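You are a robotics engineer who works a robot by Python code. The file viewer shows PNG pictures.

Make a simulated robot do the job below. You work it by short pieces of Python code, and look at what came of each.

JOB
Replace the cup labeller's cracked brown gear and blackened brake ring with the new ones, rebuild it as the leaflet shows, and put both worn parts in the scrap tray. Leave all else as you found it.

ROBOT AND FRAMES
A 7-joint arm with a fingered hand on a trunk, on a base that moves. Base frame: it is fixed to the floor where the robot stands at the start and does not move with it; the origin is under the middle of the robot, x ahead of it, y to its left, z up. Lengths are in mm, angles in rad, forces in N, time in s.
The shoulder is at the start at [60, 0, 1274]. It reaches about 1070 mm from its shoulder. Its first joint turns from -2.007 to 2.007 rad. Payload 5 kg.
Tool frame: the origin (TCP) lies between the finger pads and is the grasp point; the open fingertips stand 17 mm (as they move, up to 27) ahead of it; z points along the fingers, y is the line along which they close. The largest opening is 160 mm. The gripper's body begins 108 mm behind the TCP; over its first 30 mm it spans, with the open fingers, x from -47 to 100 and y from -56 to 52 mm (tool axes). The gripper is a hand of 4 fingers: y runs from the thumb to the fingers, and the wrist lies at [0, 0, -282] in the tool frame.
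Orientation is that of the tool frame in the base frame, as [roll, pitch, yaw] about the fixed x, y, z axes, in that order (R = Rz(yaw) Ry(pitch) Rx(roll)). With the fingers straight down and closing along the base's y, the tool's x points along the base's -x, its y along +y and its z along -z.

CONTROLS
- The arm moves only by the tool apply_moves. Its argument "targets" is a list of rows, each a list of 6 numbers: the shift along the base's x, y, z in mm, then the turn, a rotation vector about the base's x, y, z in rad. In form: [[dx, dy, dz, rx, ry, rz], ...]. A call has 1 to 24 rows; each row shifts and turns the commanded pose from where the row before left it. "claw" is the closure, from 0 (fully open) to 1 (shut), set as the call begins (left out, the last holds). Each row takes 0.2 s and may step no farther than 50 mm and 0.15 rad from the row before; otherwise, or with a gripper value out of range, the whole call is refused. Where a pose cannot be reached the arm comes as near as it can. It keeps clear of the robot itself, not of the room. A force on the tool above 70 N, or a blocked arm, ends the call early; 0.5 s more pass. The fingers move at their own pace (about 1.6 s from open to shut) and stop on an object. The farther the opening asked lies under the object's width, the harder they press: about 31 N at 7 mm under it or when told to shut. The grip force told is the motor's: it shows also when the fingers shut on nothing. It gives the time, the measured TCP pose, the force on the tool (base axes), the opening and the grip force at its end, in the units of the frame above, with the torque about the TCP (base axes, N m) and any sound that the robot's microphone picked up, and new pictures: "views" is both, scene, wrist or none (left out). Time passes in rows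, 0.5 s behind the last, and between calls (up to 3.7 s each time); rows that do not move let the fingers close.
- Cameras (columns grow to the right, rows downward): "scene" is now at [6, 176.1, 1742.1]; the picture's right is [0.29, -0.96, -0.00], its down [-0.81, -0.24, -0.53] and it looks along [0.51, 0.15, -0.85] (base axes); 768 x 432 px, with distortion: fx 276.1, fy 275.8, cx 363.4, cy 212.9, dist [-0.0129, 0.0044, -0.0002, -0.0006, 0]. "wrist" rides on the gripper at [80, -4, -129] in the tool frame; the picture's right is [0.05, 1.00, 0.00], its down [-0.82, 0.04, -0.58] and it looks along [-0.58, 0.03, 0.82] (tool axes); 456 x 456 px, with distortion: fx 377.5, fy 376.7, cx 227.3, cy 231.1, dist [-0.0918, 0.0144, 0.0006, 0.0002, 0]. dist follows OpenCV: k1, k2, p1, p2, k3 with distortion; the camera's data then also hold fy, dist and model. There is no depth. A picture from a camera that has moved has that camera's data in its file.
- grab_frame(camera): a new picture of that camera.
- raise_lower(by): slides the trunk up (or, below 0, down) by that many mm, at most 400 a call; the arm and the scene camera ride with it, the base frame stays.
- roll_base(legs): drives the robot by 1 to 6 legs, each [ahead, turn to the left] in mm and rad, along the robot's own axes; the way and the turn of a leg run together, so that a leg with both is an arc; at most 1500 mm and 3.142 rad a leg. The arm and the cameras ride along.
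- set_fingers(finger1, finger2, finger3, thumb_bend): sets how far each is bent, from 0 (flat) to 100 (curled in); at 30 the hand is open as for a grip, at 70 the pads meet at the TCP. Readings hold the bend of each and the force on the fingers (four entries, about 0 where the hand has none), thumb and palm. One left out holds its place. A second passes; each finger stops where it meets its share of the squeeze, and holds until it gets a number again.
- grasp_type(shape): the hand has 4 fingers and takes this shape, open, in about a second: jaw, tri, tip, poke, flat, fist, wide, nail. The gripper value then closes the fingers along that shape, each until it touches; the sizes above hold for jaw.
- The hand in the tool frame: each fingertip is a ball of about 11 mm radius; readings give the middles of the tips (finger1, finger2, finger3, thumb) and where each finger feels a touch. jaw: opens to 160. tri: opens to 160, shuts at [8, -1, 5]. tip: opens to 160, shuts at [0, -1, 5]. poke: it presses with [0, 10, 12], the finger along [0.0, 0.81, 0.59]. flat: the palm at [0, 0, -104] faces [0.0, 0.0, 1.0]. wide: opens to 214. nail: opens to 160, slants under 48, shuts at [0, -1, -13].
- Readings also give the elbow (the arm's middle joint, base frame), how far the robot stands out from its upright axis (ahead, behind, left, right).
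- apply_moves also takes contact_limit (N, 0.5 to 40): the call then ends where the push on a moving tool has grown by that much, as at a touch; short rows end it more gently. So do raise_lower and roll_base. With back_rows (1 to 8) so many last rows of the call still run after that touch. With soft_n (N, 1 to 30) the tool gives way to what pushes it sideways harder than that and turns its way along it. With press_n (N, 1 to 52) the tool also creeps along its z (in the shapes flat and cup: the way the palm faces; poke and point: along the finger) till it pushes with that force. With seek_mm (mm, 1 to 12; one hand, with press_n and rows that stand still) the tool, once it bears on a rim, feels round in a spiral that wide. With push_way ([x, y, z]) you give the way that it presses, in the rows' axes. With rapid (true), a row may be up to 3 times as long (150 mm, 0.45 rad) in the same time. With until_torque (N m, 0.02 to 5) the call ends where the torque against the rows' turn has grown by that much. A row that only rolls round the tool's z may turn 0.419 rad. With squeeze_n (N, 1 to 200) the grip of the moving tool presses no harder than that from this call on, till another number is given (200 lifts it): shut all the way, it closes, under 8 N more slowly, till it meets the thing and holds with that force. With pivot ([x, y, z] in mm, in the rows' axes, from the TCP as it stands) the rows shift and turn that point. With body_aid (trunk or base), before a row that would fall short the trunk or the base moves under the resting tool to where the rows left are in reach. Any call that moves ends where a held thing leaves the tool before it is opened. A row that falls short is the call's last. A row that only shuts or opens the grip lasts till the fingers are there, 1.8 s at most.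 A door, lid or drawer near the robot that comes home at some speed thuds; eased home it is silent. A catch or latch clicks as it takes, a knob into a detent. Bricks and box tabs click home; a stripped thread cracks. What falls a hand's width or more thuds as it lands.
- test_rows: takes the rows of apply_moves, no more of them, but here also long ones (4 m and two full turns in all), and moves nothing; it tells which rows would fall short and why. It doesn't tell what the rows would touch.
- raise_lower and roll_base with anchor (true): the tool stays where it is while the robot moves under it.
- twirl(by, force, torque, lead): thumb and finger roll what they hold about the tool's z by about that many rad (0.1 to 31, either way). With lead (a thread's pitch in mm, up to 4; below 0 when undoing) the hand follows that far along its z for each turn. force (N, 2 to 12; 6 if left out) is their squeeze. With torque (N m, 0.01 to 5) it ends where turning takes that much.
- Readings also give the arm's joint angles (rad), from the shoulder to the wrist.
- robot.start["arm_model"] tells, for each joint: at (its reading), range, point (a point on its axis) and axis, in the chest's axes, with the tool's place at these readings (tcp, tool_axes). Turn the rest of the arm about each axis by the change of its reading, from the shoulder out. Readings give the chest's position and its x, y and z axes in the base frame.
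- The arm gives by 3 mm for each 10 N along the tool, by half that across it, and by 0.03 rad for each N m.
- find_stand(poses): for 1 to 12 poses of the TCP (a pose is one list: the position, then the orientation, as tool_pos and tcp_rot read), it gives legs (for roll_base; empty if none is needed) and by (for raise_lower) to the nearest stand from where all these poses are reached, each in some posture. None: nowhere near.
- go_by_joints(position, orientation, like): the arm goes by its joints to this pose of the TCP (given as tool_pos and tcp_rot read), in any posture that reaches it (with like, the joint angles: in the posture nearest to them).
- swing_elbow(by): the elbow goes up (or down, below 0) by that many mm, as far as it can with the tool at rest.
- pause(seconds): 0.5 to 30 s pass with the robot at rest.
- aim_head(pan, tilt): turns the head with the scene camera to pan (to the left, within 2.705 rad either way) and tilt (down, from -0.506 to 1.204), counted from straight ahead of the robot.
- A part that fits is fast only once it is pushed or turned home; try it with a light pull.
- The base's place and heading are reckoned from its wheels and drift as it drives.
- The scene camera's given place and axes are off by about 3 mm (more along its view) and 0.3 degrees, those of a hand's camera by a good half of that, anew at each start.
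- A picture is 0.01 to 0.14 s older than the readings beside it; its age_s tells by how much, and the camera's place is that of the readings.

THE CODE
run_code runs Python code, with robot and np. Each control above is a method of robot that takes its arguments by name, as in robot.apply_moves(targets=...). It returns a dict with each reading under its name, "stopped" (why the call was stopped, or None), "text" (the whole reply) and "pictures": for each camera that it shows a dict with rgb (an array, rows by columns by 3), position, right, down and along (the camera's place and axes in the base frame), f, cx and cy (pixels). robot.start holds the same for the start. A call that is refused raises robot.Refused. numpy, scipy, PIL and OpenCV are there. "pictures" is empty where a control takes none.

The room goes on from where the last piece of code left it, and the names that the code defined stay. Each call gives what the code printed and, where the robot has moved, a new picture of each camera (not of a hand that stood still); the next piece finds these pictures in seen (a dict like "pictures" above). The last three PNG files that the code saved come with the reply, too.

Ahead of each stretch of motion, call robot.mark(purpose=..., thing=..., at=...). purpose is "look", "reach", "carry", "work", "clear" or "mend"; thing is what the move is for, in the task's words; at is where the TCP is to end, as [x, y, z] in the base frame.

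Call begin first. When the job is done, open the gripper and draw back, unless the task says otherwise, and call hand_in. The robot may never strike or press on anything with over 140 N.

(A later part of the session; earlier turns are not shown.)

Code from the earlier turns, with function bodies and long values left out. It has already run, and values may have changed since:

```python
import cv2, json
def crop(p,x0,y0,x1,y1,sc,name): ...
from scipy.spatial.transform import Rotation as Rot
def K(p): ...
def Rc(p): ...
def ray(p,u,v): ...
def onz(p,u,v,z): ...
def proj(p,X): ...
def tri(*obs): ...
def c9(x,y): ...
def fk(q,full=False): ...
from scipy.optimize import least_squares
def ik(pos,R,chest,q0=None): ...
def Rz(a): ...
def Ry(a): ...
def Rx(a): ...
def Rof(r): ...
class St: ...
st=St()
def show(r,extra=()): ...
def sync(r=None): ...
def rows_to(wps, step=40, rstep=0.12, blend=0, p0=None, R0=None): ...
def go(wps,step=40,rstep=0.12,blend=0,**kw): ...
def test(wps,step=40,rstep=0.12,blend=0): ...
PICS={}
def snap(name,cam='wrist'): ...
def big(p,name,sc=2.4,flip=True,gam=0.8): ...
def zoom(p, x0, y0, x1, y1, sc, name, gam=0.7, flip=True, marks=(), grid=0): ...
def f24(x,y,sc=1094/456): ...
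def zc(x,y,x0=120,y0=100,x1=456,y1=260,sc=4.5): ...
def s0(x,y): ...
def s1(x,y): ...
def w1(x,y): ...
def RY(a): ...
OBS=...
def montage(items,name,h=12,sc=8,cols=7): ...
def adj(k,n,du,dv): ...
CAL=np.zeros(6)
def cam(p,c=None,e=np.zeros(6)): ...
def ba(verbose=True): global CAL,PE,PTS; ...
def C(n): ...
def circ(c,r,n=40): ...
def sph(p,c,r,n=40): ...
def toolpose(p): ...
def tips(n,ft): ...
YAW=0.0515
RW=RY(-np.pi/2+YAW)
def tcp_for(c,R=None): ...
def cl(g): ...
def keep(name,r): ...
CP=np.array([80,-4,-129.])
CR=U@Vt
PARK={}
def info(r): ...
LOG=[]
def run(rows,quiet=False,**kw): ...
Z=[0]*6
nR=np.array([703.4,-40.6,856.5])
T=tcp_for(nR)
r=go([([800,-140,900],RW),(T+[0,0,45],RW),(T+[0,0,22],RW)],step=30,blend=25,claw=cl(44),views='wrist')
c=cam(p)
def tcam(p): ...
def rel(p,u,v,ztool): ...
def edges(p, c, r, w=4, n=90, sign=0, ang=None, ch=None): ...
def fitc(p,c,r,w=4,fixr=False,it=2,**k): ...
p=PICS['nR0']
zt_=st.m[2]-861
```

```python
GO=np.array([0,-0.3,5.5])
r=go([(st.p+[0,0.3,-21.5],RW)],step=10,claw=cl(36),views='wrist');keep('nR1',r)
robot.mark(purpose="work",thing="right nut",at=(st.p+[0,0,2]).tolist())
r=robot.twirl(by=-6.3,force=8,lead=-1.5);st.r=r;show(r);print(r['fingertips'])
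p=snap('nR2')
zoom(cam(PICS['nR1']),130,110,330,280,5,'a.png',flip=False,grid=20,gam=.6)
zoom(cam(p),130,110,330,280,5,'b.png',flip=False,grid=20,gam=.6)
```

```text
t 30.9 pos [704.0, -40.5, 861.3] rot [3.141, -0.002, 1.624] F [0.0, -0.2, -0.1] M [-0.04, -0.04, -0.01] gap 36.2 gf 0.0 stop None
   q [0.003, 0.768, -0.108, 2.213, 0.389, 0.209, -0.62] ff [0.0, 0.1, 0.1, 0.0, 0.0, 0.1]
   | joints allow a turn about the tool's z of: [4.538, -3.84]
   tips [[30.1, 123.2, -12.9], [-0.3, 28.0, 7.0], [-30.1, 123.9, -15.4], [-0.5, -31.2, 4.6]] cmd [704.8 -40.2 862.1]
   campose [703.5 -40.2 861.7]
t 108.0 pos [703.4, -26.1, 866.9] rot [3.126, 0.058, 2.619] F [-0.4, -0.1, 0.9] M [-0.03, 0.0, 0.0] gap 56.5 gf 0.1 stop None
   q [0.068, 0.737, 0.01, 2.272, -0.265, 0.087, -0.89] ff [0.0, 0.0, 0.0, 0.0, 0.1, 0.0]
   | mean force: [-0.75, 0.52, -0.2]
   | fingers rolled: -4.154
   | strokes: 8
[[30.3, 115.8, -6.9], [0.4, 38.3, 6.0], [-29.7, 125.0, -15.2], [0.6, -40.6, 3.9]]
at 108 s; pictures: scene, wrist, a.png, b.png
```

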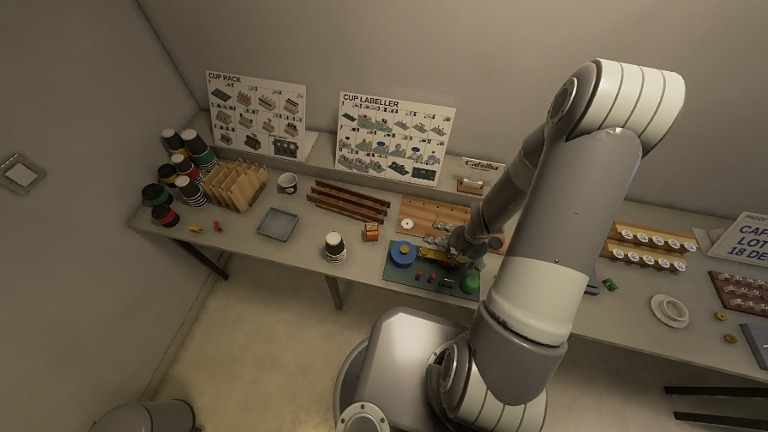

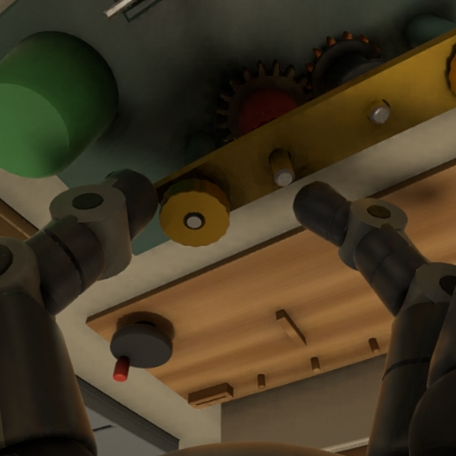

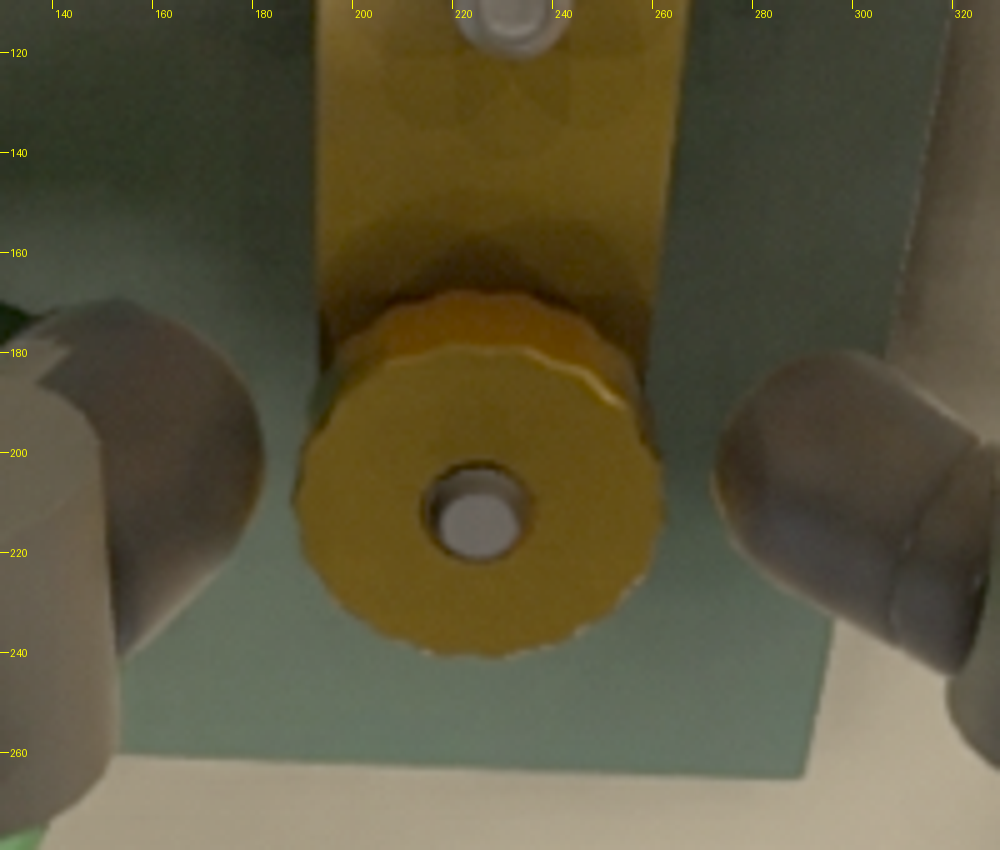

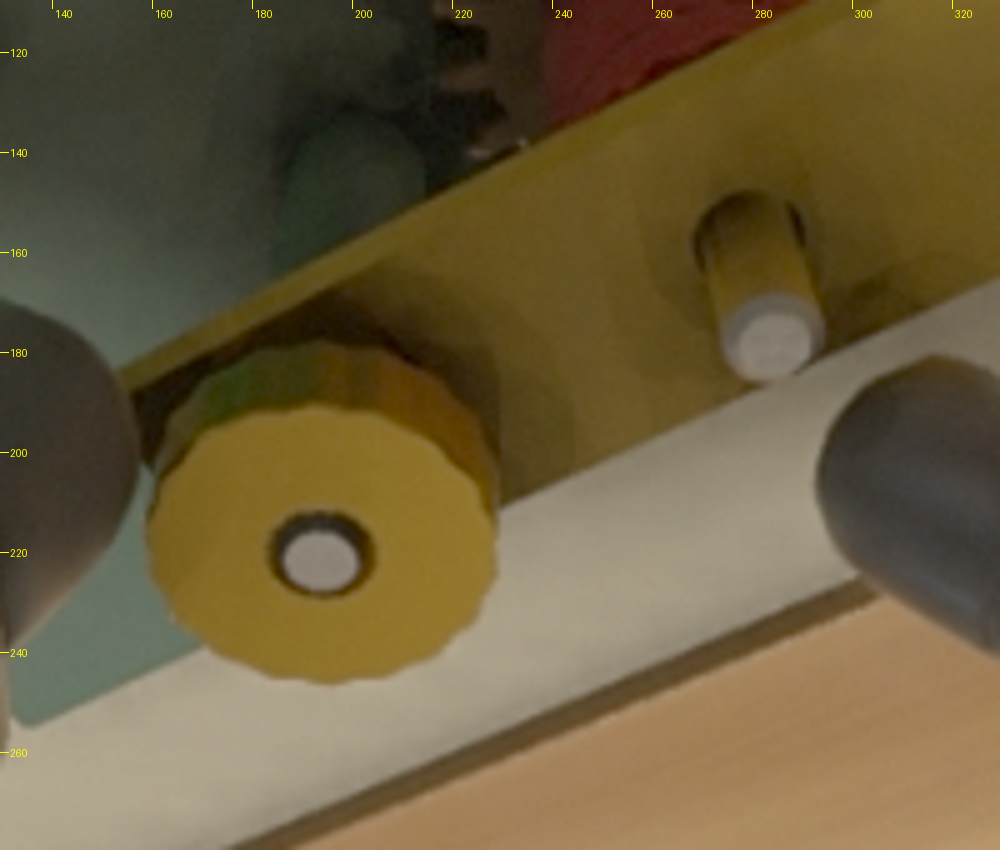

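```python
print(r['text'])
OBS['studR']={'lab0':zc(1358,216),'nR0':(226,186),'nR1':(225.3,214.3),'nR2':(193.6,221.4)}
OBS['shaft']={'nR0':(232.3,89.5),'nR2':(284,178.3)}
OBS['studM'].update({'cr0':(226.5,89),'cr3':(228.7,65.2),'nR2':(380.5,115)})
OBS['pBR'].update({'nR0':(287.3,245),'nR1':(290,264.7),'nR2':(134.5,255),'cr0':(278,296.5)})
OBS['bFR'].update({'nR2':(87,320),'cr6':(174.5,202),'cr3':(303,327)})
it=[(k+' '+n,PICS[n],uv) for k in ('studR','shaft','studM','pBR','bFR') for n,uv in OBS[k].items()]
montage(it,'a.png')
```

```text
time_s: 108.0
tool_pos: [703.4, -26.1, 866.9]
tcp_rot: [3.126, 0.058, 2.619]
force: [-0.4, -0.1, 0.9]
mean force: [-0.75, 0.52, -0.2]
moment: [-0.03, 0.0, 0.0]
finger_gap: 56.5
finger_force: 0.1
shape: tip
bend: [8.0, 56.0, 1.0, 56.0]
finger forces: [0.0, 0.0, 0.0, 0.0, 0.1, 0.0]
fingertips: [[30.3, 115.8, -6.9], [0.4, 38.3, 6.0], [-29.7, 125.0, -15.2], [0.6, -40.6, 3.9]]
joint angles: [0.068, 0.737, 0.01, 2.272, -0.265, 0.087, -0.89]
elbow: [595.8, -19.8, 1533.8]
trunk travel left (down, up): [-882.0, 108.0]
robot x, y, heading: [244.8, 3.4, -0.001]
stands out: [560.0, 302.0, 345.0, 345.0]
chest position: [246.7, 1.0, 1272.4]
chest axes: [[1.0, -0.0002, -0.0001], [0.0002, 1.0, 0.0], [0.0001, 0.0, 1.0]]
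head pan, tilt: [0.29, 1.014]
fingers rolled: -4.154
strokes: 8
at 108 s; pictures: a.png
```

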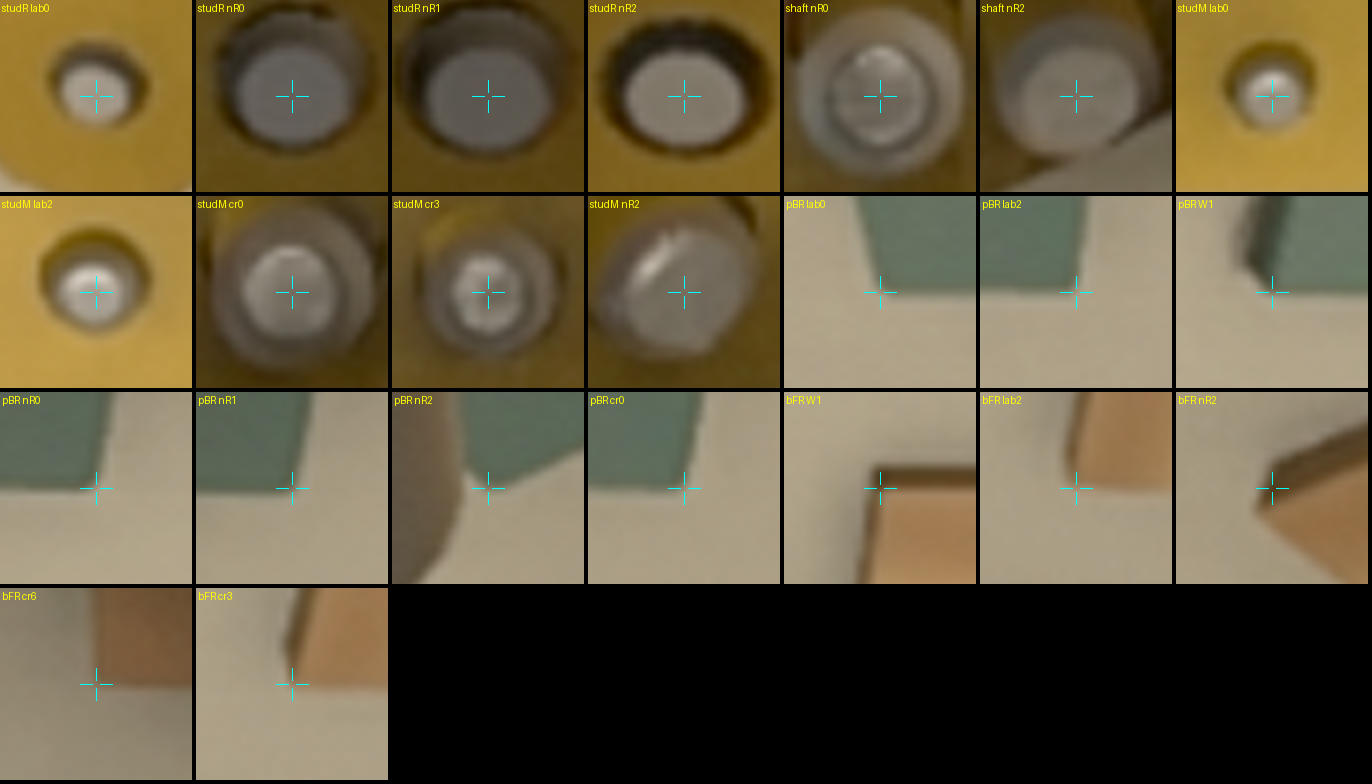

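```python
for a in [('studR','lab0',-.1,-.4),('studR','nR1',.25,.3),('studR','nR2',.2,.3),('shaft','nR0',-.1,0),('shaft','nR2',.5,.5),('studM','cr0',-.2,.1),('studM','cr3',-.1,.25),('studM','nR2',.3,.1),
 ('pBR','nR0',0,.3),('pBR','nR1',-.1,1.2),('pBR','nR2',.9,.7),('pBR','cr0',-.25,.6),('bFR','nR2',-1.9,2.7),('bFR','cr6',.2,.4),('bFR','cr3',.4,.3)]: adj(*a)
import inspect
POSN=0.6
def ba(verbose=True):
    global CAL,PTS,PE
    ks=[k for k in OBS if len(OBS[k])>1];ns=sorted({n for k in ks for n in OBS[k]})
    X0=np.array([tri(*[(cam(PICS[n]),*uv) for n,uv in OBS[k].items()])[0] for k in ks])
    def f(x,det=False):
        c=x[:6]*[1,1,1,1e-3,1e-3,1e-3];E=x[6:6+6*len(ns)].reshape(-1,6);X=x[6+6*len(ns):].reshape(-1,3)
        res=[x[:3]/1.5,x[3:6]/2.5,(E[:,:3]/POSN).ravel(),(E[:,3:]/1.0).ravel()];D={}
        for j,n in enumerate(ns):
            idx=[i for i,k in enumerate(ks) if n in OBS[k]]
            cp=cam(PICS[n],c,E[j]*[1,1,1,1e-3,1e-3,1e-3])
            d=np.atleast_2d(proj(cp,X[idx]))-np.array([OBS[ks[i]][n] for i in idx]);res.append(d.ravel()/0.35)
            for i,dd in zip(idx,d): D.setdefault(ks[i],[]).append(round(float(np.linalg.norm(dd)),1))
        return D if det else np.concatenate(res)
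    r=least_squares(f,np.r_[np.zeros(6+6*len(ns)),X0.ravel()],loss='soft_l1',f_scale=2)
    x=r.x;CAL=x[:6]*[1,1,1,1e-3,1e-3,1e-3];X=x[6+6*len(ns):].reshape(-1,3);PTS=dict(zip(ks,X))
    PE={n:x[6+6*j:12+6*j]*[1,1,1,1e-3,1e-3,1e-3] for j,n in enumerate(ns)}
    sd=np.sqrt(np.diag(np.linalg.inv(r.jac.T@r.jac)));D=f(x,True)
    print('cal',x[:6],'sd',sd[:6])
    if verbose:
        for i,k in enumerate(ks): print(k,X[i].round(1),sd[6+6*len(ns)+3*i:][:3].round(1),D[k])
        print({n:e[:3].round(1).tolist() for n,e in PE.items()})
ba()
def fitz(p,xy,z,r,w=4,ang=None,**k):
    # height of a circle whose axis is known
    for i in range(2):
        E=edges(p,[xy[0],xy[1],z],r,w if i==0 else 2.5,ang=ang,**k)
        def f(x):
            X=np.array([onz(p,u,v,x[0]) for u,v in E]);return np.hypot(X[:,0]-xy[0],X[:,1]-xy[1])-r
        s_=least_squares(f,[z],loss='cauchy',f_scale=.25);z=s_.x[0]
    return round(z,2),round(float(np.median(abs(s_.fun))),2),len(E)
sR=PTS['studR']
for n,z,a0 in(('nR0',861,270),('nR1',861,270),('nR2',863,327)): print(n,fitz(C(n),sR,z,15,ang=np.r_[a0-80:a0+80:4]))
```

```text
cal [ 0.47 -0.23 -0.44 -0.17 -2.14  0.89] sd [0.5  1.   1.27 1.66 1.38 1.49]
studL [697.   85.5 865. ] [0.5 0.5 1.6] [0.1, 0.1, 0.0]
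studM [699.2  43.7 852.2] [0.5 0.5 1.6] [0.1, 0.1, 0.5, 0.3, 0.3]
gear [824.9 165.2 797.2] [0.7 0.6 1.9] [0.2, 0.1, 0.1]
bFL [783.6 202.5 785.7] [0.7 0.7 1.9] [0.5, 0.4]
bBL [963.2 211.7 788.7] [1.4 0.8 2.3] [0.9, 0.7]
bFR [ 804.8 -215.7  786.4] [0.5 0.6 1.8] [0.1, 0.2, 0.1, 0.4, 0.4]
pBR [ 756.8 -125.5  791. ] [0.5 0.5 1.7] [0.1, 0.1, 0.2, 0.1, 0.4, 0.3, 0.1]
pFR [ 599.1 -133.6  791.5] [0.6 0.6 1.7] [0.2, 0.2]
cap1 [619.   84.1 853.9] [0.5 0.6 1.7] [0.1, 0.1]
knob [702.2 -16.9 894.5] [0.5 0.5 1.6] [0.3, 0.3]
peg1 [938.1 175.6 800.7] [1.1 0.7 2. ] [0.1, 0.1]
peg3 [944.2  60.1 800.3] [1.  0.7 2. ] [0.2, 0.2]
peg6 [ 953.5 -113.7  799. ] [0.8 0.7 1.8] [0.5, 0.6, 0.2]
brL [682.3 100.4 848.9] [0.5 0.5 1.7] [0.3, 0.2, 0.1]
brLb [710.5 102.9 850.4] [0.5 0.9 2.4] [0.5, 0.4]
rail1 [859.4  51.7 796.1] [0.7 0.6 1.8] [0.2, 0.1, 0.1]
studR [703.6 -41.4 864.3] [0.5 0.5 1.7] [0.4, 0.3, 0.1, 0.2]
shaft [701.8   0.6 863.9] [0.5 0.5 1.7] [0.2, 0.2]
{'W1': [-0.1, 0.4, -0.6], 'cr0': [0.4, -0.3, -0.0], 'cr3': [-0.1, -0.3, 0.1], 'cr6': [0.4, -0.3, 0.0], 'lab0': [-0.4, 0.4, 0.3], 'lab1': [-0.3, 0.1, -0.4], 'lab2': [-0.1, 0.4, 0.5], 'nR0': [-0.9, -0.1, 0.5], 'nR1': [0.2, 0.3, -0.1], 'nR2': [0.9, -0.8, -0.4]}
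nR0 (np.float64(861.34), 0.13, 40)
nR1 (np.float64(861.44), 0.1, 40)
nR2 (np.float64(862.61), 0.13, 40)
at 108 s; pictures: none, as the robot has not moved
```

```python
for cz in (1272,1180,1120,1060):
    print(cz)
    for k,pos in dict(nutR=[703,-41,862],nutS=[678,153,875],gear=[702,0,808],up=[690,100,960],crank=[833,-170,811],tray=[682,663,815]).items():
        q,e=ik(np.array(pos,float),RW,np.array([246.5,1,cz]),[0,0.7,0,2.2,0,0.3,-0.3]);print('  ',k,q,round(e,1))
```

```text
1272
   nutR [ 0.09  0.76 -0.02  2.22  0.03  0.19 -0.28] 0.0
   nutS [-0.46  0.73 -0.07  2.22  0.18  0.23  0.05] 0.0
   gear [-0.01  0.91 -0.01  2.17  0.1   0.08 -0.19] 0.0
   up [-0.32  0.49 -0.08  2.28 -0.01  0.43  0.  ] 0.0
   crank [ 0.3   1.04 -0.02  1.67 -0.08  0.5  -0.53] 0.0
   tray [-1.08  1.61 -0.15  0.38 -0.22  1.37  0.58] 0.0
1180
   nutR [ 0.06  0.51 -0.05  2.27 -0.03  0.42 -0.33] 0.0
   nutS [-0.46  0.48 -0.08  2.27 -0.02  0.46  0.13] 0.0
   gear [-0.04  0.65 -0.04  2.26  0.04  0.27 -0.22] 0.0
   up [-0.25  0.27  0.01  2.27 -0.18  0.7   0.02] 0.0
   crank [ 0.28  0.84 -0.04  1.75 -0.1   0.64 -0.58] 0.0
   tray [-1.1   1.36 -0.13  0.64 -0.24  1.36  0.58] 0.0
1120
   nutR [ 0.04  0.36 -0.07  2.27 -0.1   0.59 -0.36] 0.0
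   nutS [-0.39  0.33 -0.01  2.26 -0.16  0.63  0.17] 0.0
   gear [-0.05  0.49 -0.06  2.28 -0.03  0.43 -0.24] 0.0
   up [-0.18  0.14  0.07  2.23 -0.25  0.89 -0.02] 0.0
   crank [ 0.27  0.73 -0.06  1.77 -0.13  0.75 -0.61] 0.0
   tray [-1.1   1.26 -0.13  0.68 -0.28  1.43  0.55] 0.0
1060
   nutR [ 0.04  0.23 -0.07  2.25 -0.17  0.77 -0.38] 0.0
   nutS [-0.31  0.2   0.09  2.23 -0.24  0.82  0.15] 0.0
   gear [-0.05  0.34 -0.06  2.28 -0.11  0.6  -0.25] 0.0
   up [-0.14  0.05  0.11  2.17 -0.3   1.09 -0.09] 0.0
   crank [ 0.25  0.62 -0.08  1.77 -0.16  0.88 -0.65] 0.0
   tray [-1.1   1.18 -0.13  0.68 -0.32  1.53  0.51] 0.0
at 108 s; pictures: none, as the robot has not moved
```

```python
c=C('nR2');tp,tR=toolpose(PICS['nR2']);tp=tp+Rc(c)@PE['nR2'][:3]
st.p=(tp*2+np.array(r['tool_pos']))/3;st.R=Rot.from_matrix([tR,Rof(r)]).mean().as_matrix();print(st.p,Rot.from_matrix(st.R).as_euler('xyz'))
def RP(deg): return RY(-np.pi/2+YAW+np.radians(deg))
robot.mark(purpose="mend",thing="right nut",at=[703.8,-41.4,864])
r=go([([703.7,-39,866],RP(35)),([703.7,-41.4,864],RP(-56))],step=20,rstep=0.14,claw=cl(48),views='wrist')
r=robot.raise_lower(by=-160,anchor=True);st.r=r;show(r,('chest pos',))
p=snap('nR3');print(toolpose(p)[0])
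zoom(cam(p),100,90,360,290,4.5,'a.png',flip=False,grid=20,gam=.6,marks=[proj(cam(p),circ([703.6,-41.4,862.6],15))])
```

```text
[702.63 -25.68 867.14] [3.13 0.06 2.62]
t 111.6 pos [703.2, -40.6, 863.9] rot [3.139, 0.002, 0.639] F [0.2, -0.1, 0.9] M [0.01, 0.02, 0.03] gap 48.1 gf 0.2 stop None
   q [-0.072, 0.77, -0.183, 2.218, 0.597, 0.234, 0.166] ff [0.0, 0.0, 0.0, 0.0, 0.5, 0.1]
   | touch: [-, -, -, [5.6, -33.7, 14.8]]
   | joints allow a turn about the tool's z of: [3.665, -4.712]
   tips [[30.7, 123.8, -15.7], [-0.4, 34.5, 6.5], [-29.7, 125.0, -15.2], [-0.3, -36.8, 3.2]] cmd [703.7 -41.4 864. ]
   campose [703.2 -40.3 865.1]
t 114.4 pos [704.4, -42.4, 864.3] rot [3.138, 0.001, 0.643] F [-0.1, -0.3, 1.4] M [0.02, -0.01, -0.01] gap 50.0 gf 0.0 stop None
   q [-0.4, 0.393, -0.553, 2.274, 0.215, 0.649, 0.316] ff [0.1, 0.0, 0.0, 0.0, 0.0, 0.0]
   | chest position: [247.7, 0.9, 1114.0]
[703.09 -40.93 864.87]
at 114 s; pictures: scene, wrist, a.png
```

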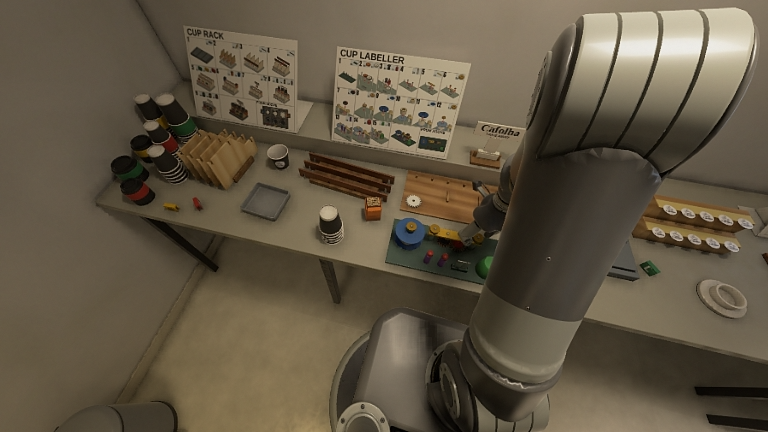

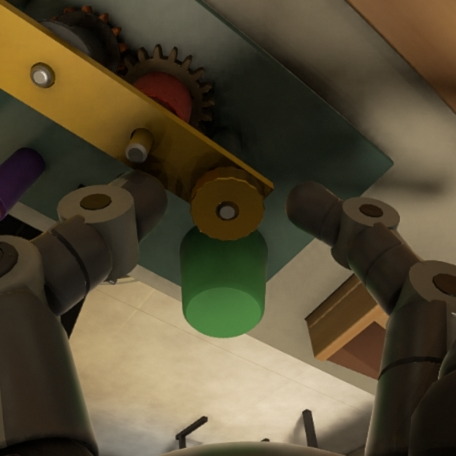

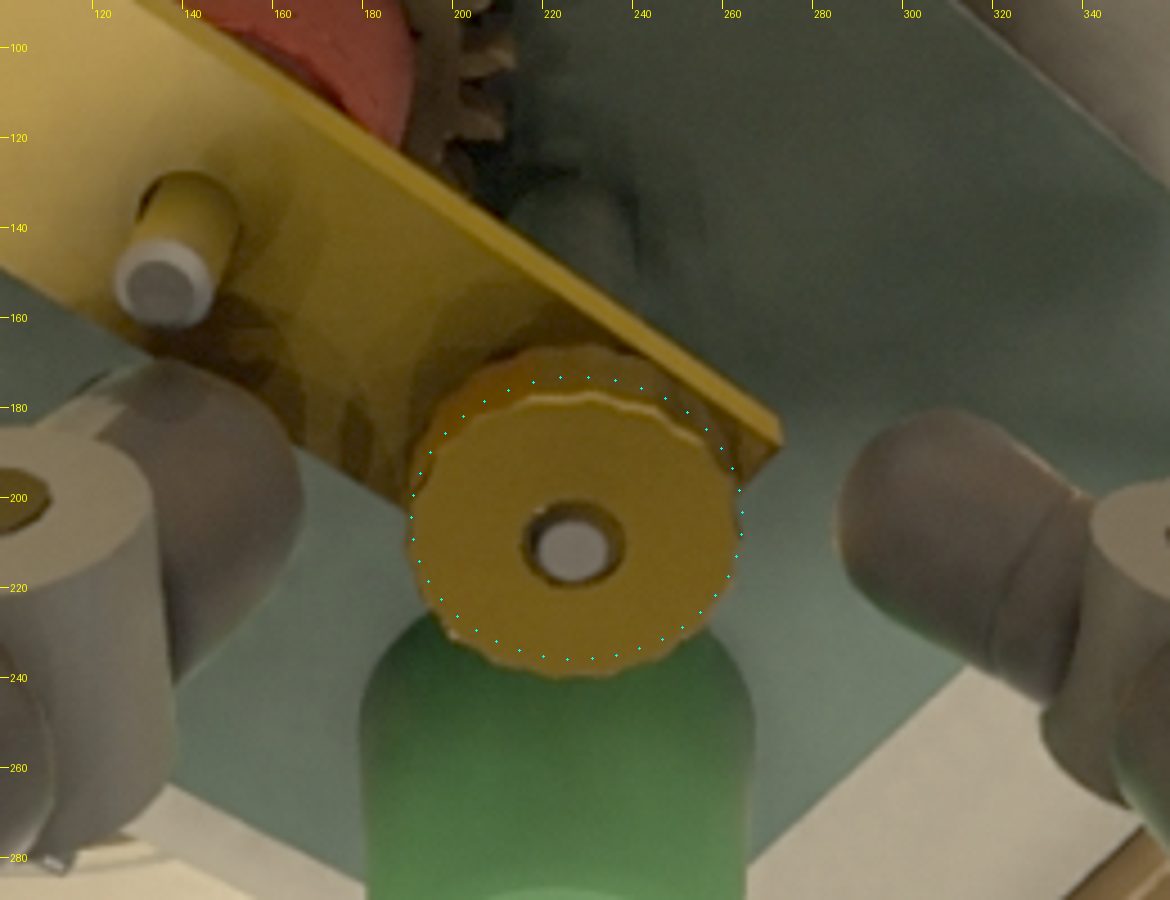

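```python
def locate(p,feats,sd=0.7):
    c0=cam(p)
    def f(e):
        c=cam(p,None,e*[1,1,1,1e-3,1e-3,1e-3])
        return np.r_[e[:3]/sd/2,e[3:]/1.0,(np.atleast_2d(proj(c,[PTS[k] for k in feats]))-np.array(list(feats.values()))).ravel()/0.35]
    s_=least_squares(f,np.zeros(6),loss='soft_l1',f_scale=2);c=cam(p,None,s_.x*[1,1,1,1e-3,1e-3,1e-3])
    return c,toolpose(p)[0]+Rc(c0)@s_.x[:3],(s_.fun[6:]*.35).round(1)
c,tp,res=locate(p,{'studR':(226.3,211.3),'shaft':(134.8,153.7),'studM':(40.5,75.3),'pBR':(393,164)});print(tp,res)
print(fitz(c,sR,862.6,15,ang=np.r_[214-80:214+80:4]))
st.p=(2*tp+np.array(r['tool_pos']))/3;print(st.p)
AXR=np.array([sR[0],sR[1]])
def turn_rows(a,dz=0):
    n=int(np.ceil(abs(a)/0.41));return [[0,0,dz/n,0,0,a/n]]*n
robot.mark(purpose="work",thing="right nut",at=[703.6,-41.4,868])
r=go([([AXR[0],AXR[1],867.3],RP(-56))],claw=cl(37),quiet=True)
r=run([Z],claw=cl(23),squeeze_n=12,views='wrist');keep('nR4',r)
r=run(turn_rows(np.radians(110),0.6),views='wrist');p=keep('nR5',r)
zoom(cam(PICS['nR4']),100,90,360,290,4,'a.png',flip=False,grid=20,gam=.6)
zoom(cam(p),100,90,360,290,4,'b.png',flip=False,grid=20,gam=.6)
```

```text
[703.99 -40.9  864.01] [ 0.2  0.   0.9 -0.8 -1.3  1.6 -0.2 -0.3]
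(np.float64(863.57), 0.22, 40)
[704.13 -41.4  864.1 ]
t 116.6 pos [701.8, -42.8, 867.3] rot [3.141, 0.004, 0.65] F [-2.5, -3.2, 0.1] M [-0.03, 0.12, 0.28] gap 30.9 gf 12.1 stop None
   q [-0.401, 0.387, -0.559, 2.274, 0.201, 0.66, 0.311] ff [0.0, 9.8, 0.0, 0.0, 9.1, 0.0]
   | mean force: [-1.06, -1.81, -0.16]
   | touch: [-, [1.9, 15.5, 5.0], -, [7.6, -31.6, 18.8]]
   | joints allow a turn about the tool's z of: [4.189, -4.363]
   tips [[30.2, 104.6, 0.4], [-0.2, 22.6, 4.5], [-29.9, 107.5, -1.9], [0.4, -27.7, 3.0]] cmd [703.6 -41.4 867.3]
   campose [701.7 -41.7 865.5]
t 118.0 pos [705.4, -40.4, 867.1] rot [3.136, -0.001, 2.569] F [4.5, -1.1, -0.6] M [0.02, -0.01, -0.01] gap 29.2 gf 11.7 stop None
   q [0.042, 0.337, -0.072, 2.269, -0.105, 0.62, -1.312] ff [0.0, 9.5, 0.0, 0.0, 7.7, 0.0]
   | touch: [-, [1.7, 13.6, 4.4], -, [1.0, -16.6, 3.6]]
   | joints allow a turn about the tool's z of: [6.109, -2.443]
   tips [[30.2, 93.9, 4.2], [-0.1, 21.2, 4.5], [-30.7, 107.0, -1.0], [-0.2, -26.3, 2.3]] cmd [703.6 -41.4 867.9]
   campose [705.2 -41.6 865.9]
at 118 s; pictures: scene, wrist, a.png, b.png
```

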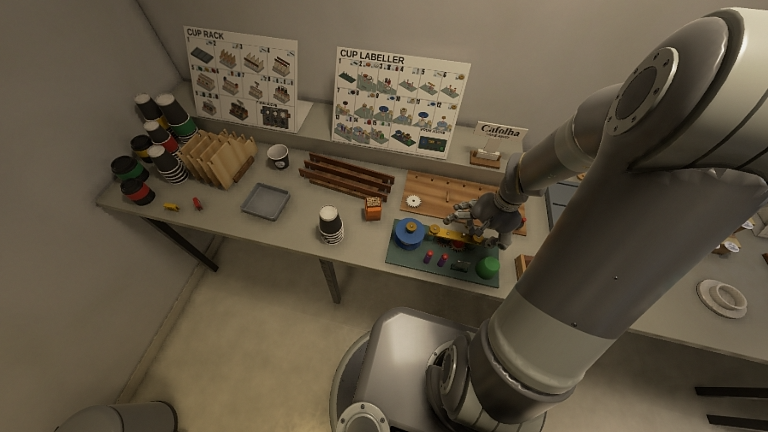

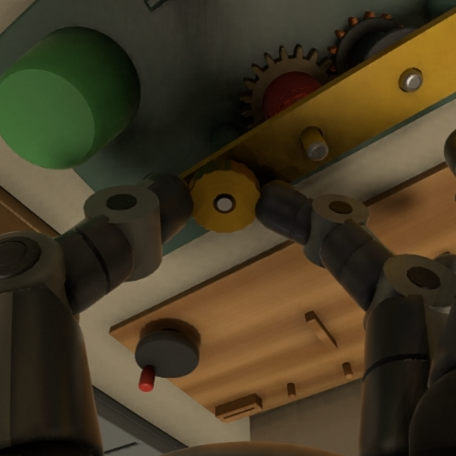

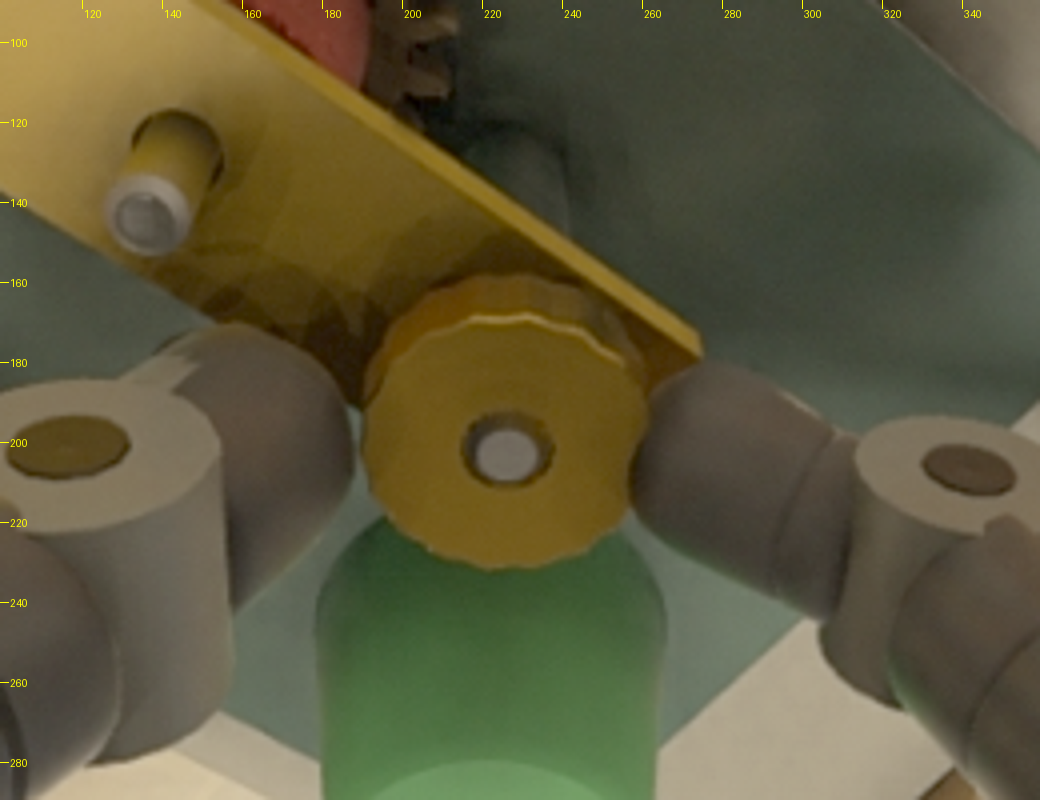

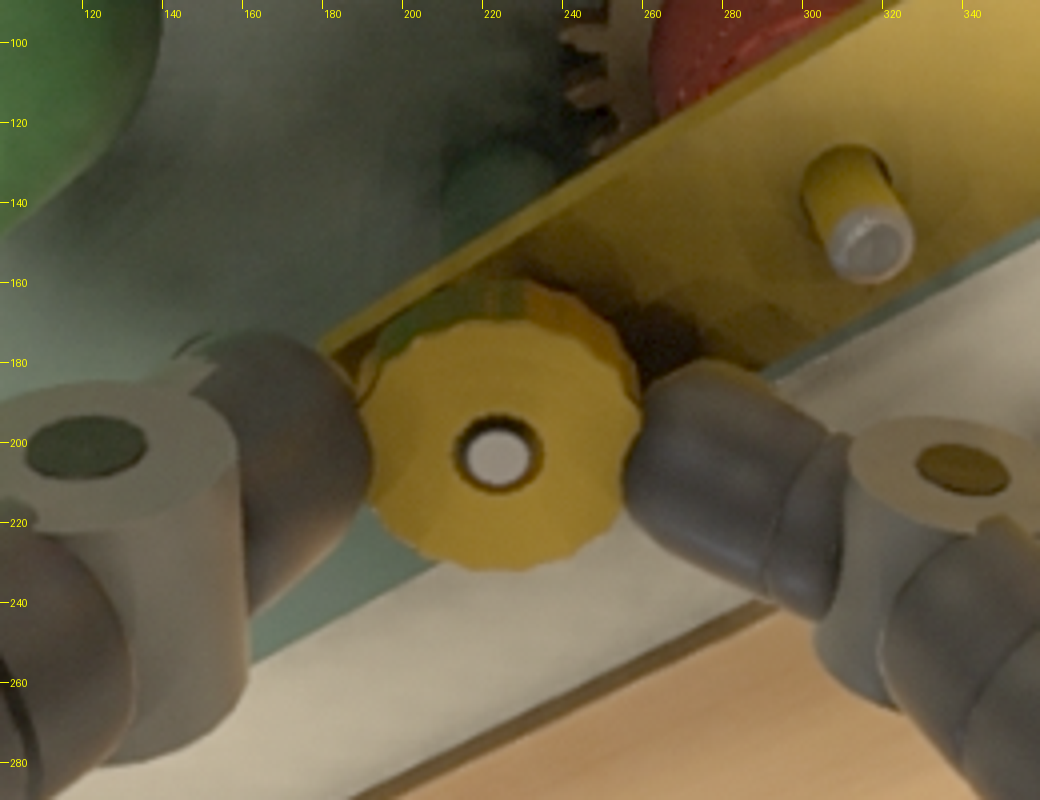

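```python
def nut_rise(p,ztcp,zstud,znut,show_=False):
    t=tcam(p);ang=np.r_[-55:56:3,125:236:3]
    c,rr,e,n=fitc(t,[0.8,-0.3,ztcp-znut],15.1,w=5,ang=np.r_[125:236:3])
    c,rr,e,n=fitc(t,c,15.1,w=3,ang=np.r_[125:236:3],fixr=True)
    cs,rs,es,ns=fitc(t,[c[0],c[1],ztcp-zstud],2.9,w=2.5,sign=-1,n=40)
    # slide the nut centre along its ray until it is on the stud's axis
    o=t['position'];k=(cs[0]-o[0])/(c[0]-o[0]);zz=o[2]+k*(c[2]-o[2])
    return round(ztcp-zz,2),cs[:2].round(2),rs,e,es
for n,zt_,zn in(('nR1',861.5,861.4),('nR3',864,862.6),('nR4',866.4,862.6),('nR5',866.5,863.2)): print(n,nut_rise(PICS[n],zt_,864.3,zn))
def stroke(a,dz_turn,dz_back,name,grip=23,opn=37,sq=12):
    # open, swing back, close, turn by a
    r=run([Z]+turn_rows(-a,dz_back),claw=cl(opn),quiet=True)
    if r['stopped']: show(r);return r
    r=run([Z],claw=cl(grip),squeeze_n=sq,quiet=True);t0=[l for l in r['text'].split('\n') if l.startswith('touch')];f0=r['force']
    r=run(turn_rows(a,dz_turn),views='wrist',quiet=True);keep(name,r)
    print(name,'t',r['time_s'],'close',f0,t0,'| end',st.m.round(1),r['force'],r['moment'],r['finger_gap'],[l for l in r['text'].split('\n') if l.startswith(('touch','heard'))],r['stopped'])
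    return r
A=np.radians(110)
r=stroke(A,0.6,1.8,'nR6');print(nut_rise(PICS['nR6'],st.m[2],864.3,863.8))
```

```text
nR1 (np.float64(861.21), array([-0.67, -0.34]), np.float64(3.01), 0.12, 0.09)
nR3 (np.float64(863.18), array([-0.96,  0.33]), np.float64(3.12), 0.17, 0.02)
nR4 (np.float64(862.97), array([ 1.59, -0.02]), np.float64(3.07), 0.12, 0.02)
nR5 (np.float64(862.68), array([ 1.27, -0.93]), np.float64(3.17), 0.17, 0.02)
nR6 t 123.5 close [0.4, -0.2, 0.0] ['touch: [-, [-1.4, 14.9, 5.1], -, [1.1, -14.7, 4.5]]'] | end [703.3 -41.4 869.9] [-0.9, 0.4, -0.5] [0.01, 0.02, -0.01] 25.7 ['touch: [-, [-0.8, 13.9, 6.8], -, [0.4, -14.3, 4.7]]'] None
(np.float64(863.04), array([-1.17, -0.22]), np.float64(3.2), 0.16, 0.06)
at 124 s; pictures: scene, wrist
```

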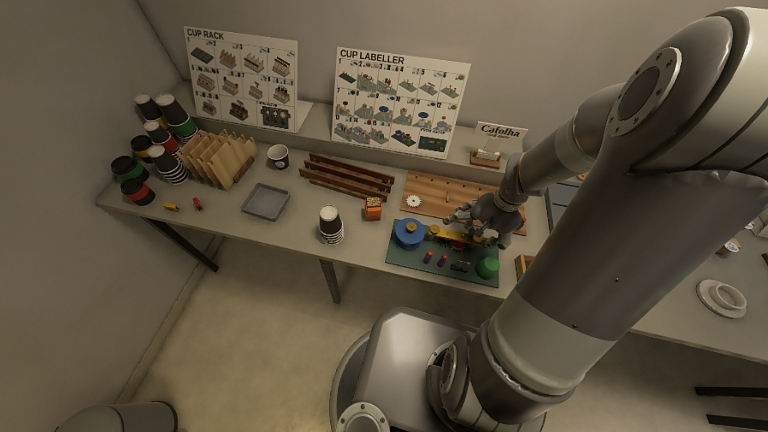

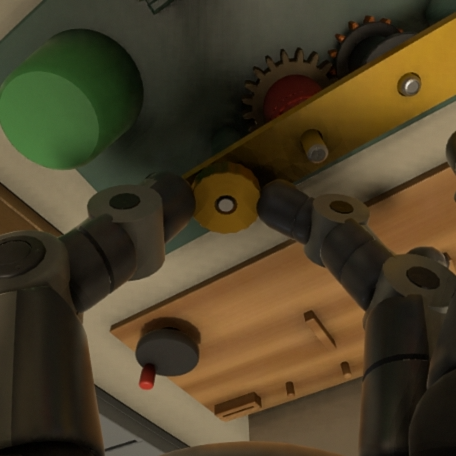

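```python
it=[(n,PICS[n],uv) for n,uv in(('nR1',(225.5,205)),('nR2',(193.8,213)),('nR3',(226.3,203)),('nR4',(226,195)),('nR5',(224,196)),('nR6',(225.5,197)))]
montage(it,'a.png',h=48,sc=5,cols=3)
for n,uv,a in (('nR5',(224,203.5),324),('nR6',(225.5,204.5),324)): pass
print(st.p,r['text'])
```

```text
[703.61 -41.37 870.3 ] time_s: 123.5
tool_pos: [703.6, -41.2, 870.0]
tcp_rot: [3.138, 0.002, 2.571]
force: [-0.9, 0.4, -0.5]
moment: [0.01, 0.02, -0.01]
finger_gap: 25.7
finger_force: 9.4
shape: tip
bend: [26.0, 64.0, 26.0, 63.0]
finger forces: [0.0, 5.3, 0.1, 0.0, 6.1, 0.1]
fingertips: [[29.8, 95.0, 4.3], [0.0, 22.0, 5.5], [-29.6, 96.1, 5.2], [0.1, -26.1, 3.8]]
touch: [-, [-0.8, 13.9, 6.8], -, [0.4, -14.3, 4.7]]
joint angles: [0.044, 0.328, -0.068, 2.274, -0.112, 0.621, -1.307]
elbow: [470.1, -7.4, 1465.0]
joints allow a turn about the tool's z of: [6.109, -2.443]
trunk travel left (down, up): [-723.0, 267.0]
robot x, y, heading: [244.8, 3.4, -0.001]
stands out: [550.0, 302.0, 345.0, 345.0]
chest position: [246.9, 0.7, 1114.3]
chest axes: [[1.0, -0.0002, -0.0001], [0.0002, 1.0, 0.0], [0.0001, 0.0, 1.0]]
head pan, tilt: [0.29, 1.014]
at 124 s; pictures: a.png
```

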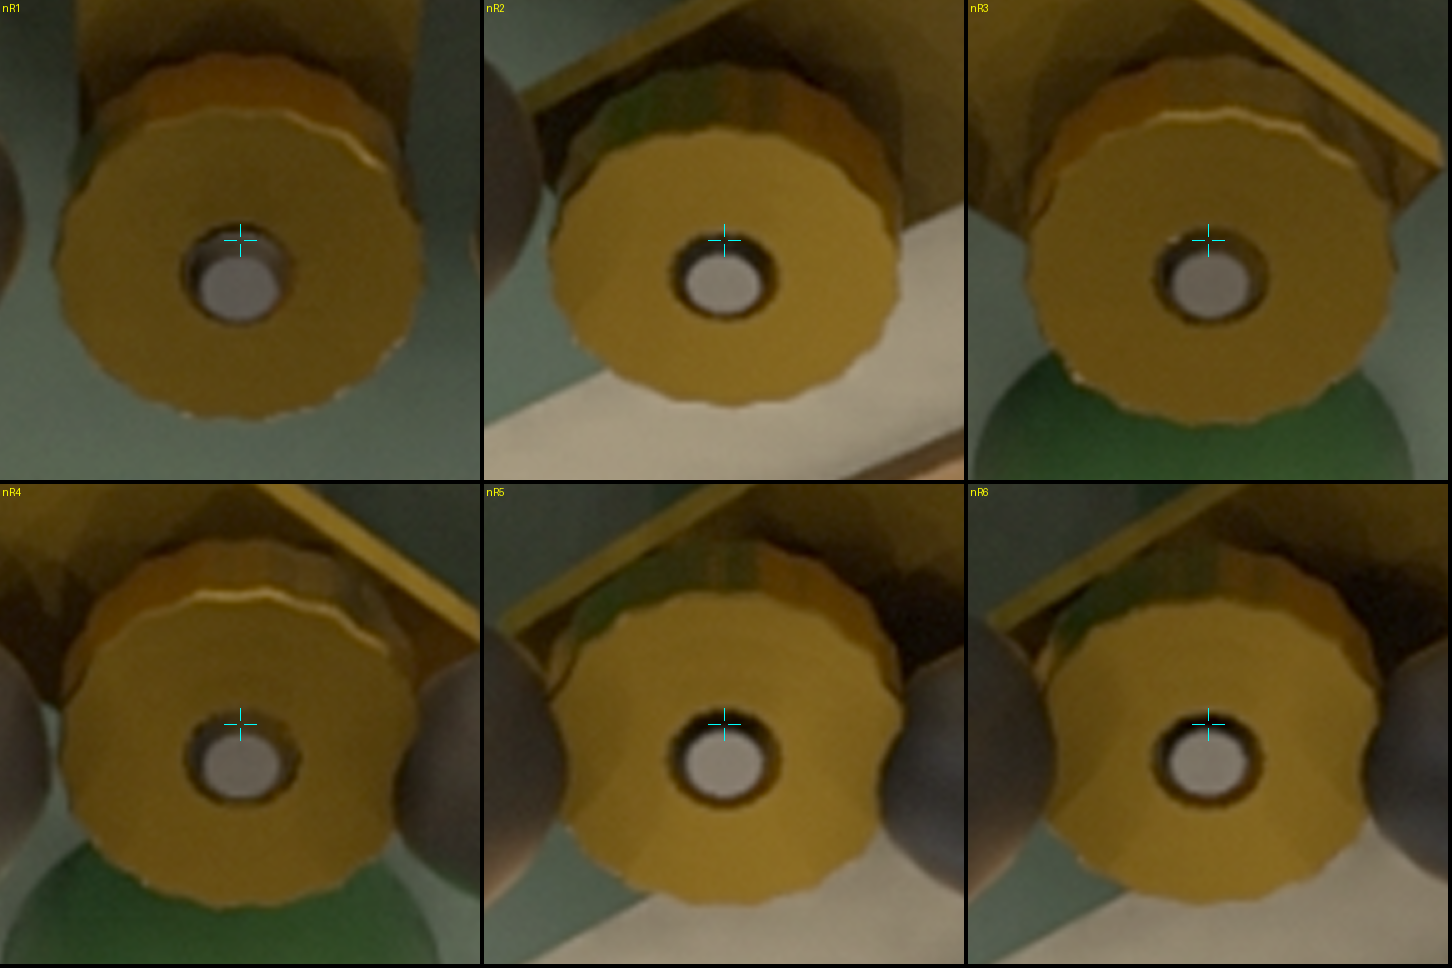

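```python
def stroke(a,z0,lift,name,grip=20,opn=37,sq=12):
    rows=turn_rows(-a,z0-st.p[2])
    r=run([Z]+rows,claw=cl(opn),quiet=True)
    if r['stopped']: show(r);return r
    r=run([Z],claw=cl(grip),squeeze_n=sq,quiet=True);t0=[l for l in r['text'].split('\n') if l.startswith(('touch','heard'))];f0=r['force']
    r=run(turn_rows(a,lift),views='wrist',quiet=True);keep(name,r)
    print(name,'t',r['time_s'],'close',f0,t0,'\n    end',st.m.round(1),r['force'],r['moment'],r['finger_gap'],r['finger forces'][1],[l for l in r['text'].split('\n') if l.startswith(('touch','heard'))],r['stopped'])
    return r
names=[]
for i in range(7,10):
    r=stroke(A,869.3,2.2,'nR%d'%i);names.append('nR%d'%i)
    if r['stopped'] or r['force'][2]>-1.2: break
montage([(n,PICS[n],(225.5,197)) for n in ['nR6']+names],'a.png',h=48,sc=5,cols=3)
```

```text
nR7 t 129.2 close [0.8, 0.0, 1.0] ['touch: [-, [0.7, 13.7, 6.0], -, [-0.9, -14.9, 4.3]]'] 
    end [704.4 -41.2 870.7] [0.0, -0.4, -3.1] [0.01, -0.01, -0.02] 25.3 9.3 ['touch: [-, [0.7, 14.7, 6.1], -, [-1.7, -15.2, 5.4]]'] None
nR8 t 134.4 close [0.4, -1.1, 0.1] ['touch: [-, [0.0, 14.8, 6.3], -, [-0.1, -15.0, 3.6]]'] 
    end [703.8 -40.8 869.9] [-0.1, -1.3, -3.7] [0.01, -0.02, -0.01] 26.3 8.7 ['touch: [-, [-0.9, 15.2, 6.5], -, [0.8, -15.2, 4.9]]'] None
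nR9 t 139.7 close [1.0, -0.7, 0.1] ['touch: [-, [0.3, 15.0, 6.2], -, [0.0, -13.6, 4.8]]'] 
    end [703.6 -41.1 870.2] [-0.2, -0.4, -0.7] [0.0, 0.01, -0.03] 24.7 10.2 ['touch: [-, [0.2, 13.4, 5.6], -, [0.3, -14.6, 3.4]]'] None
at 140 s; pictures: scene, wrist, a.png
```

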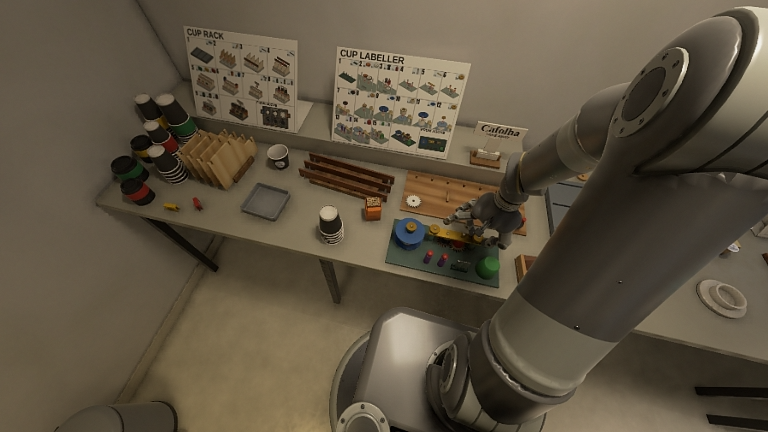

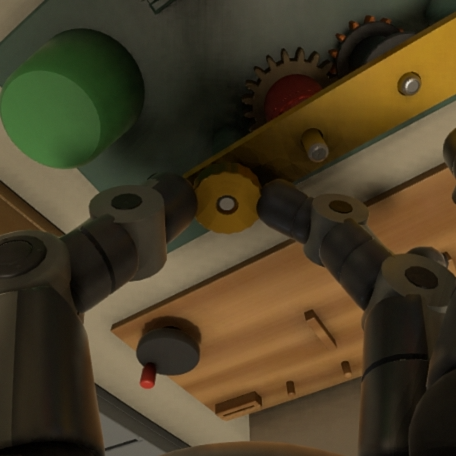

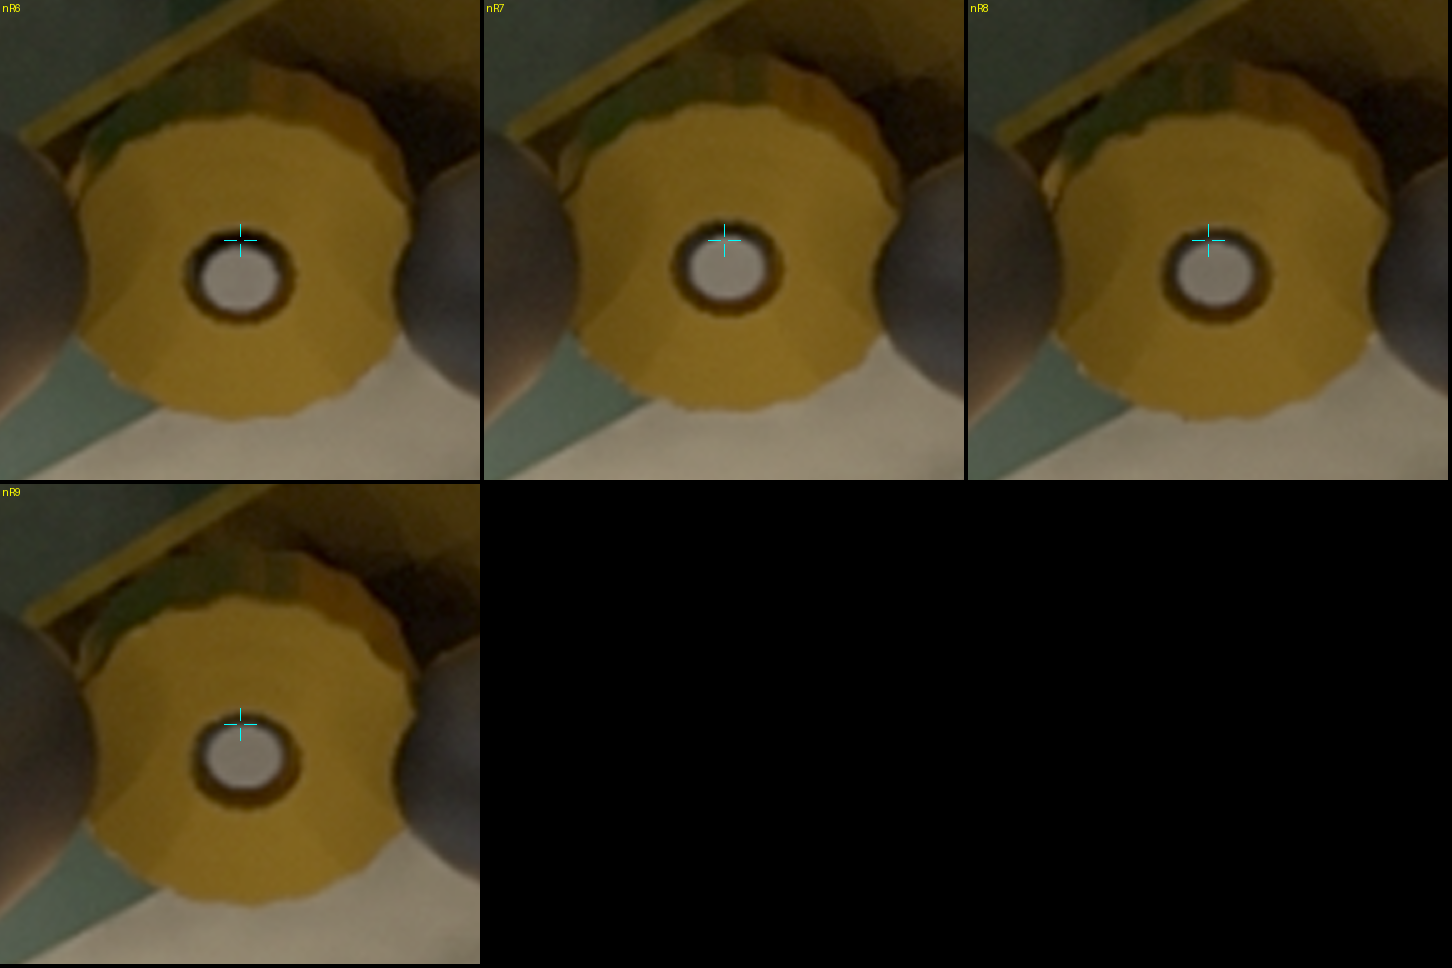

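```python
r=run([[0,0,1.5,0,0,0]]*2,contact_limit=5,views='wrist');keep('nR10',r)
montage([(n,PICS[n],(225.5,197)) for n in ['nR9','nR10']],'a.png',h=60,sc=5,cols=2)
```

```text
t 140.9 pos [704.0, -40.6, 871.2] rot [3.14, 0.004, 2.561] F [-0.4, 0.5, -2.6] M [-0.02, 0.01, -0.03] gap 24.2 gf 12.2 stop stopped in row 2: the force on the tool changed by as much as was asked; the commanded pose now lies on the row's line, as far along as the tool got
   q [0.059, 0.325, -0.049, 2.272, -0.131, 0.63, -1.285] ff [0.0, 9.7, 0.0, 0.1, 10.1, 0.0]
   | touch: [-, [-0.1, 14.0, 6.7], -, [-0.7, -15.0, 4.9]]
   | joints allow a turn about the tool's z of: [6.109, -2.443]
   | stopped in row 2: the force on the tool changed by as much as was asked; the commanded pose now lies on the row's line, as far along as the tool got
   tips [[30.2, 93.7, 4.1], [-0.9, 22.2, 6.4], [-30.7, 95.2, 3.7], [0.2, -24.9, 3.4]] cmd [703.6 -41.4 871.2]
   campose [701.7 -42.2 871.2]
at 141 s; pictures: scene, wrist, a.png
```

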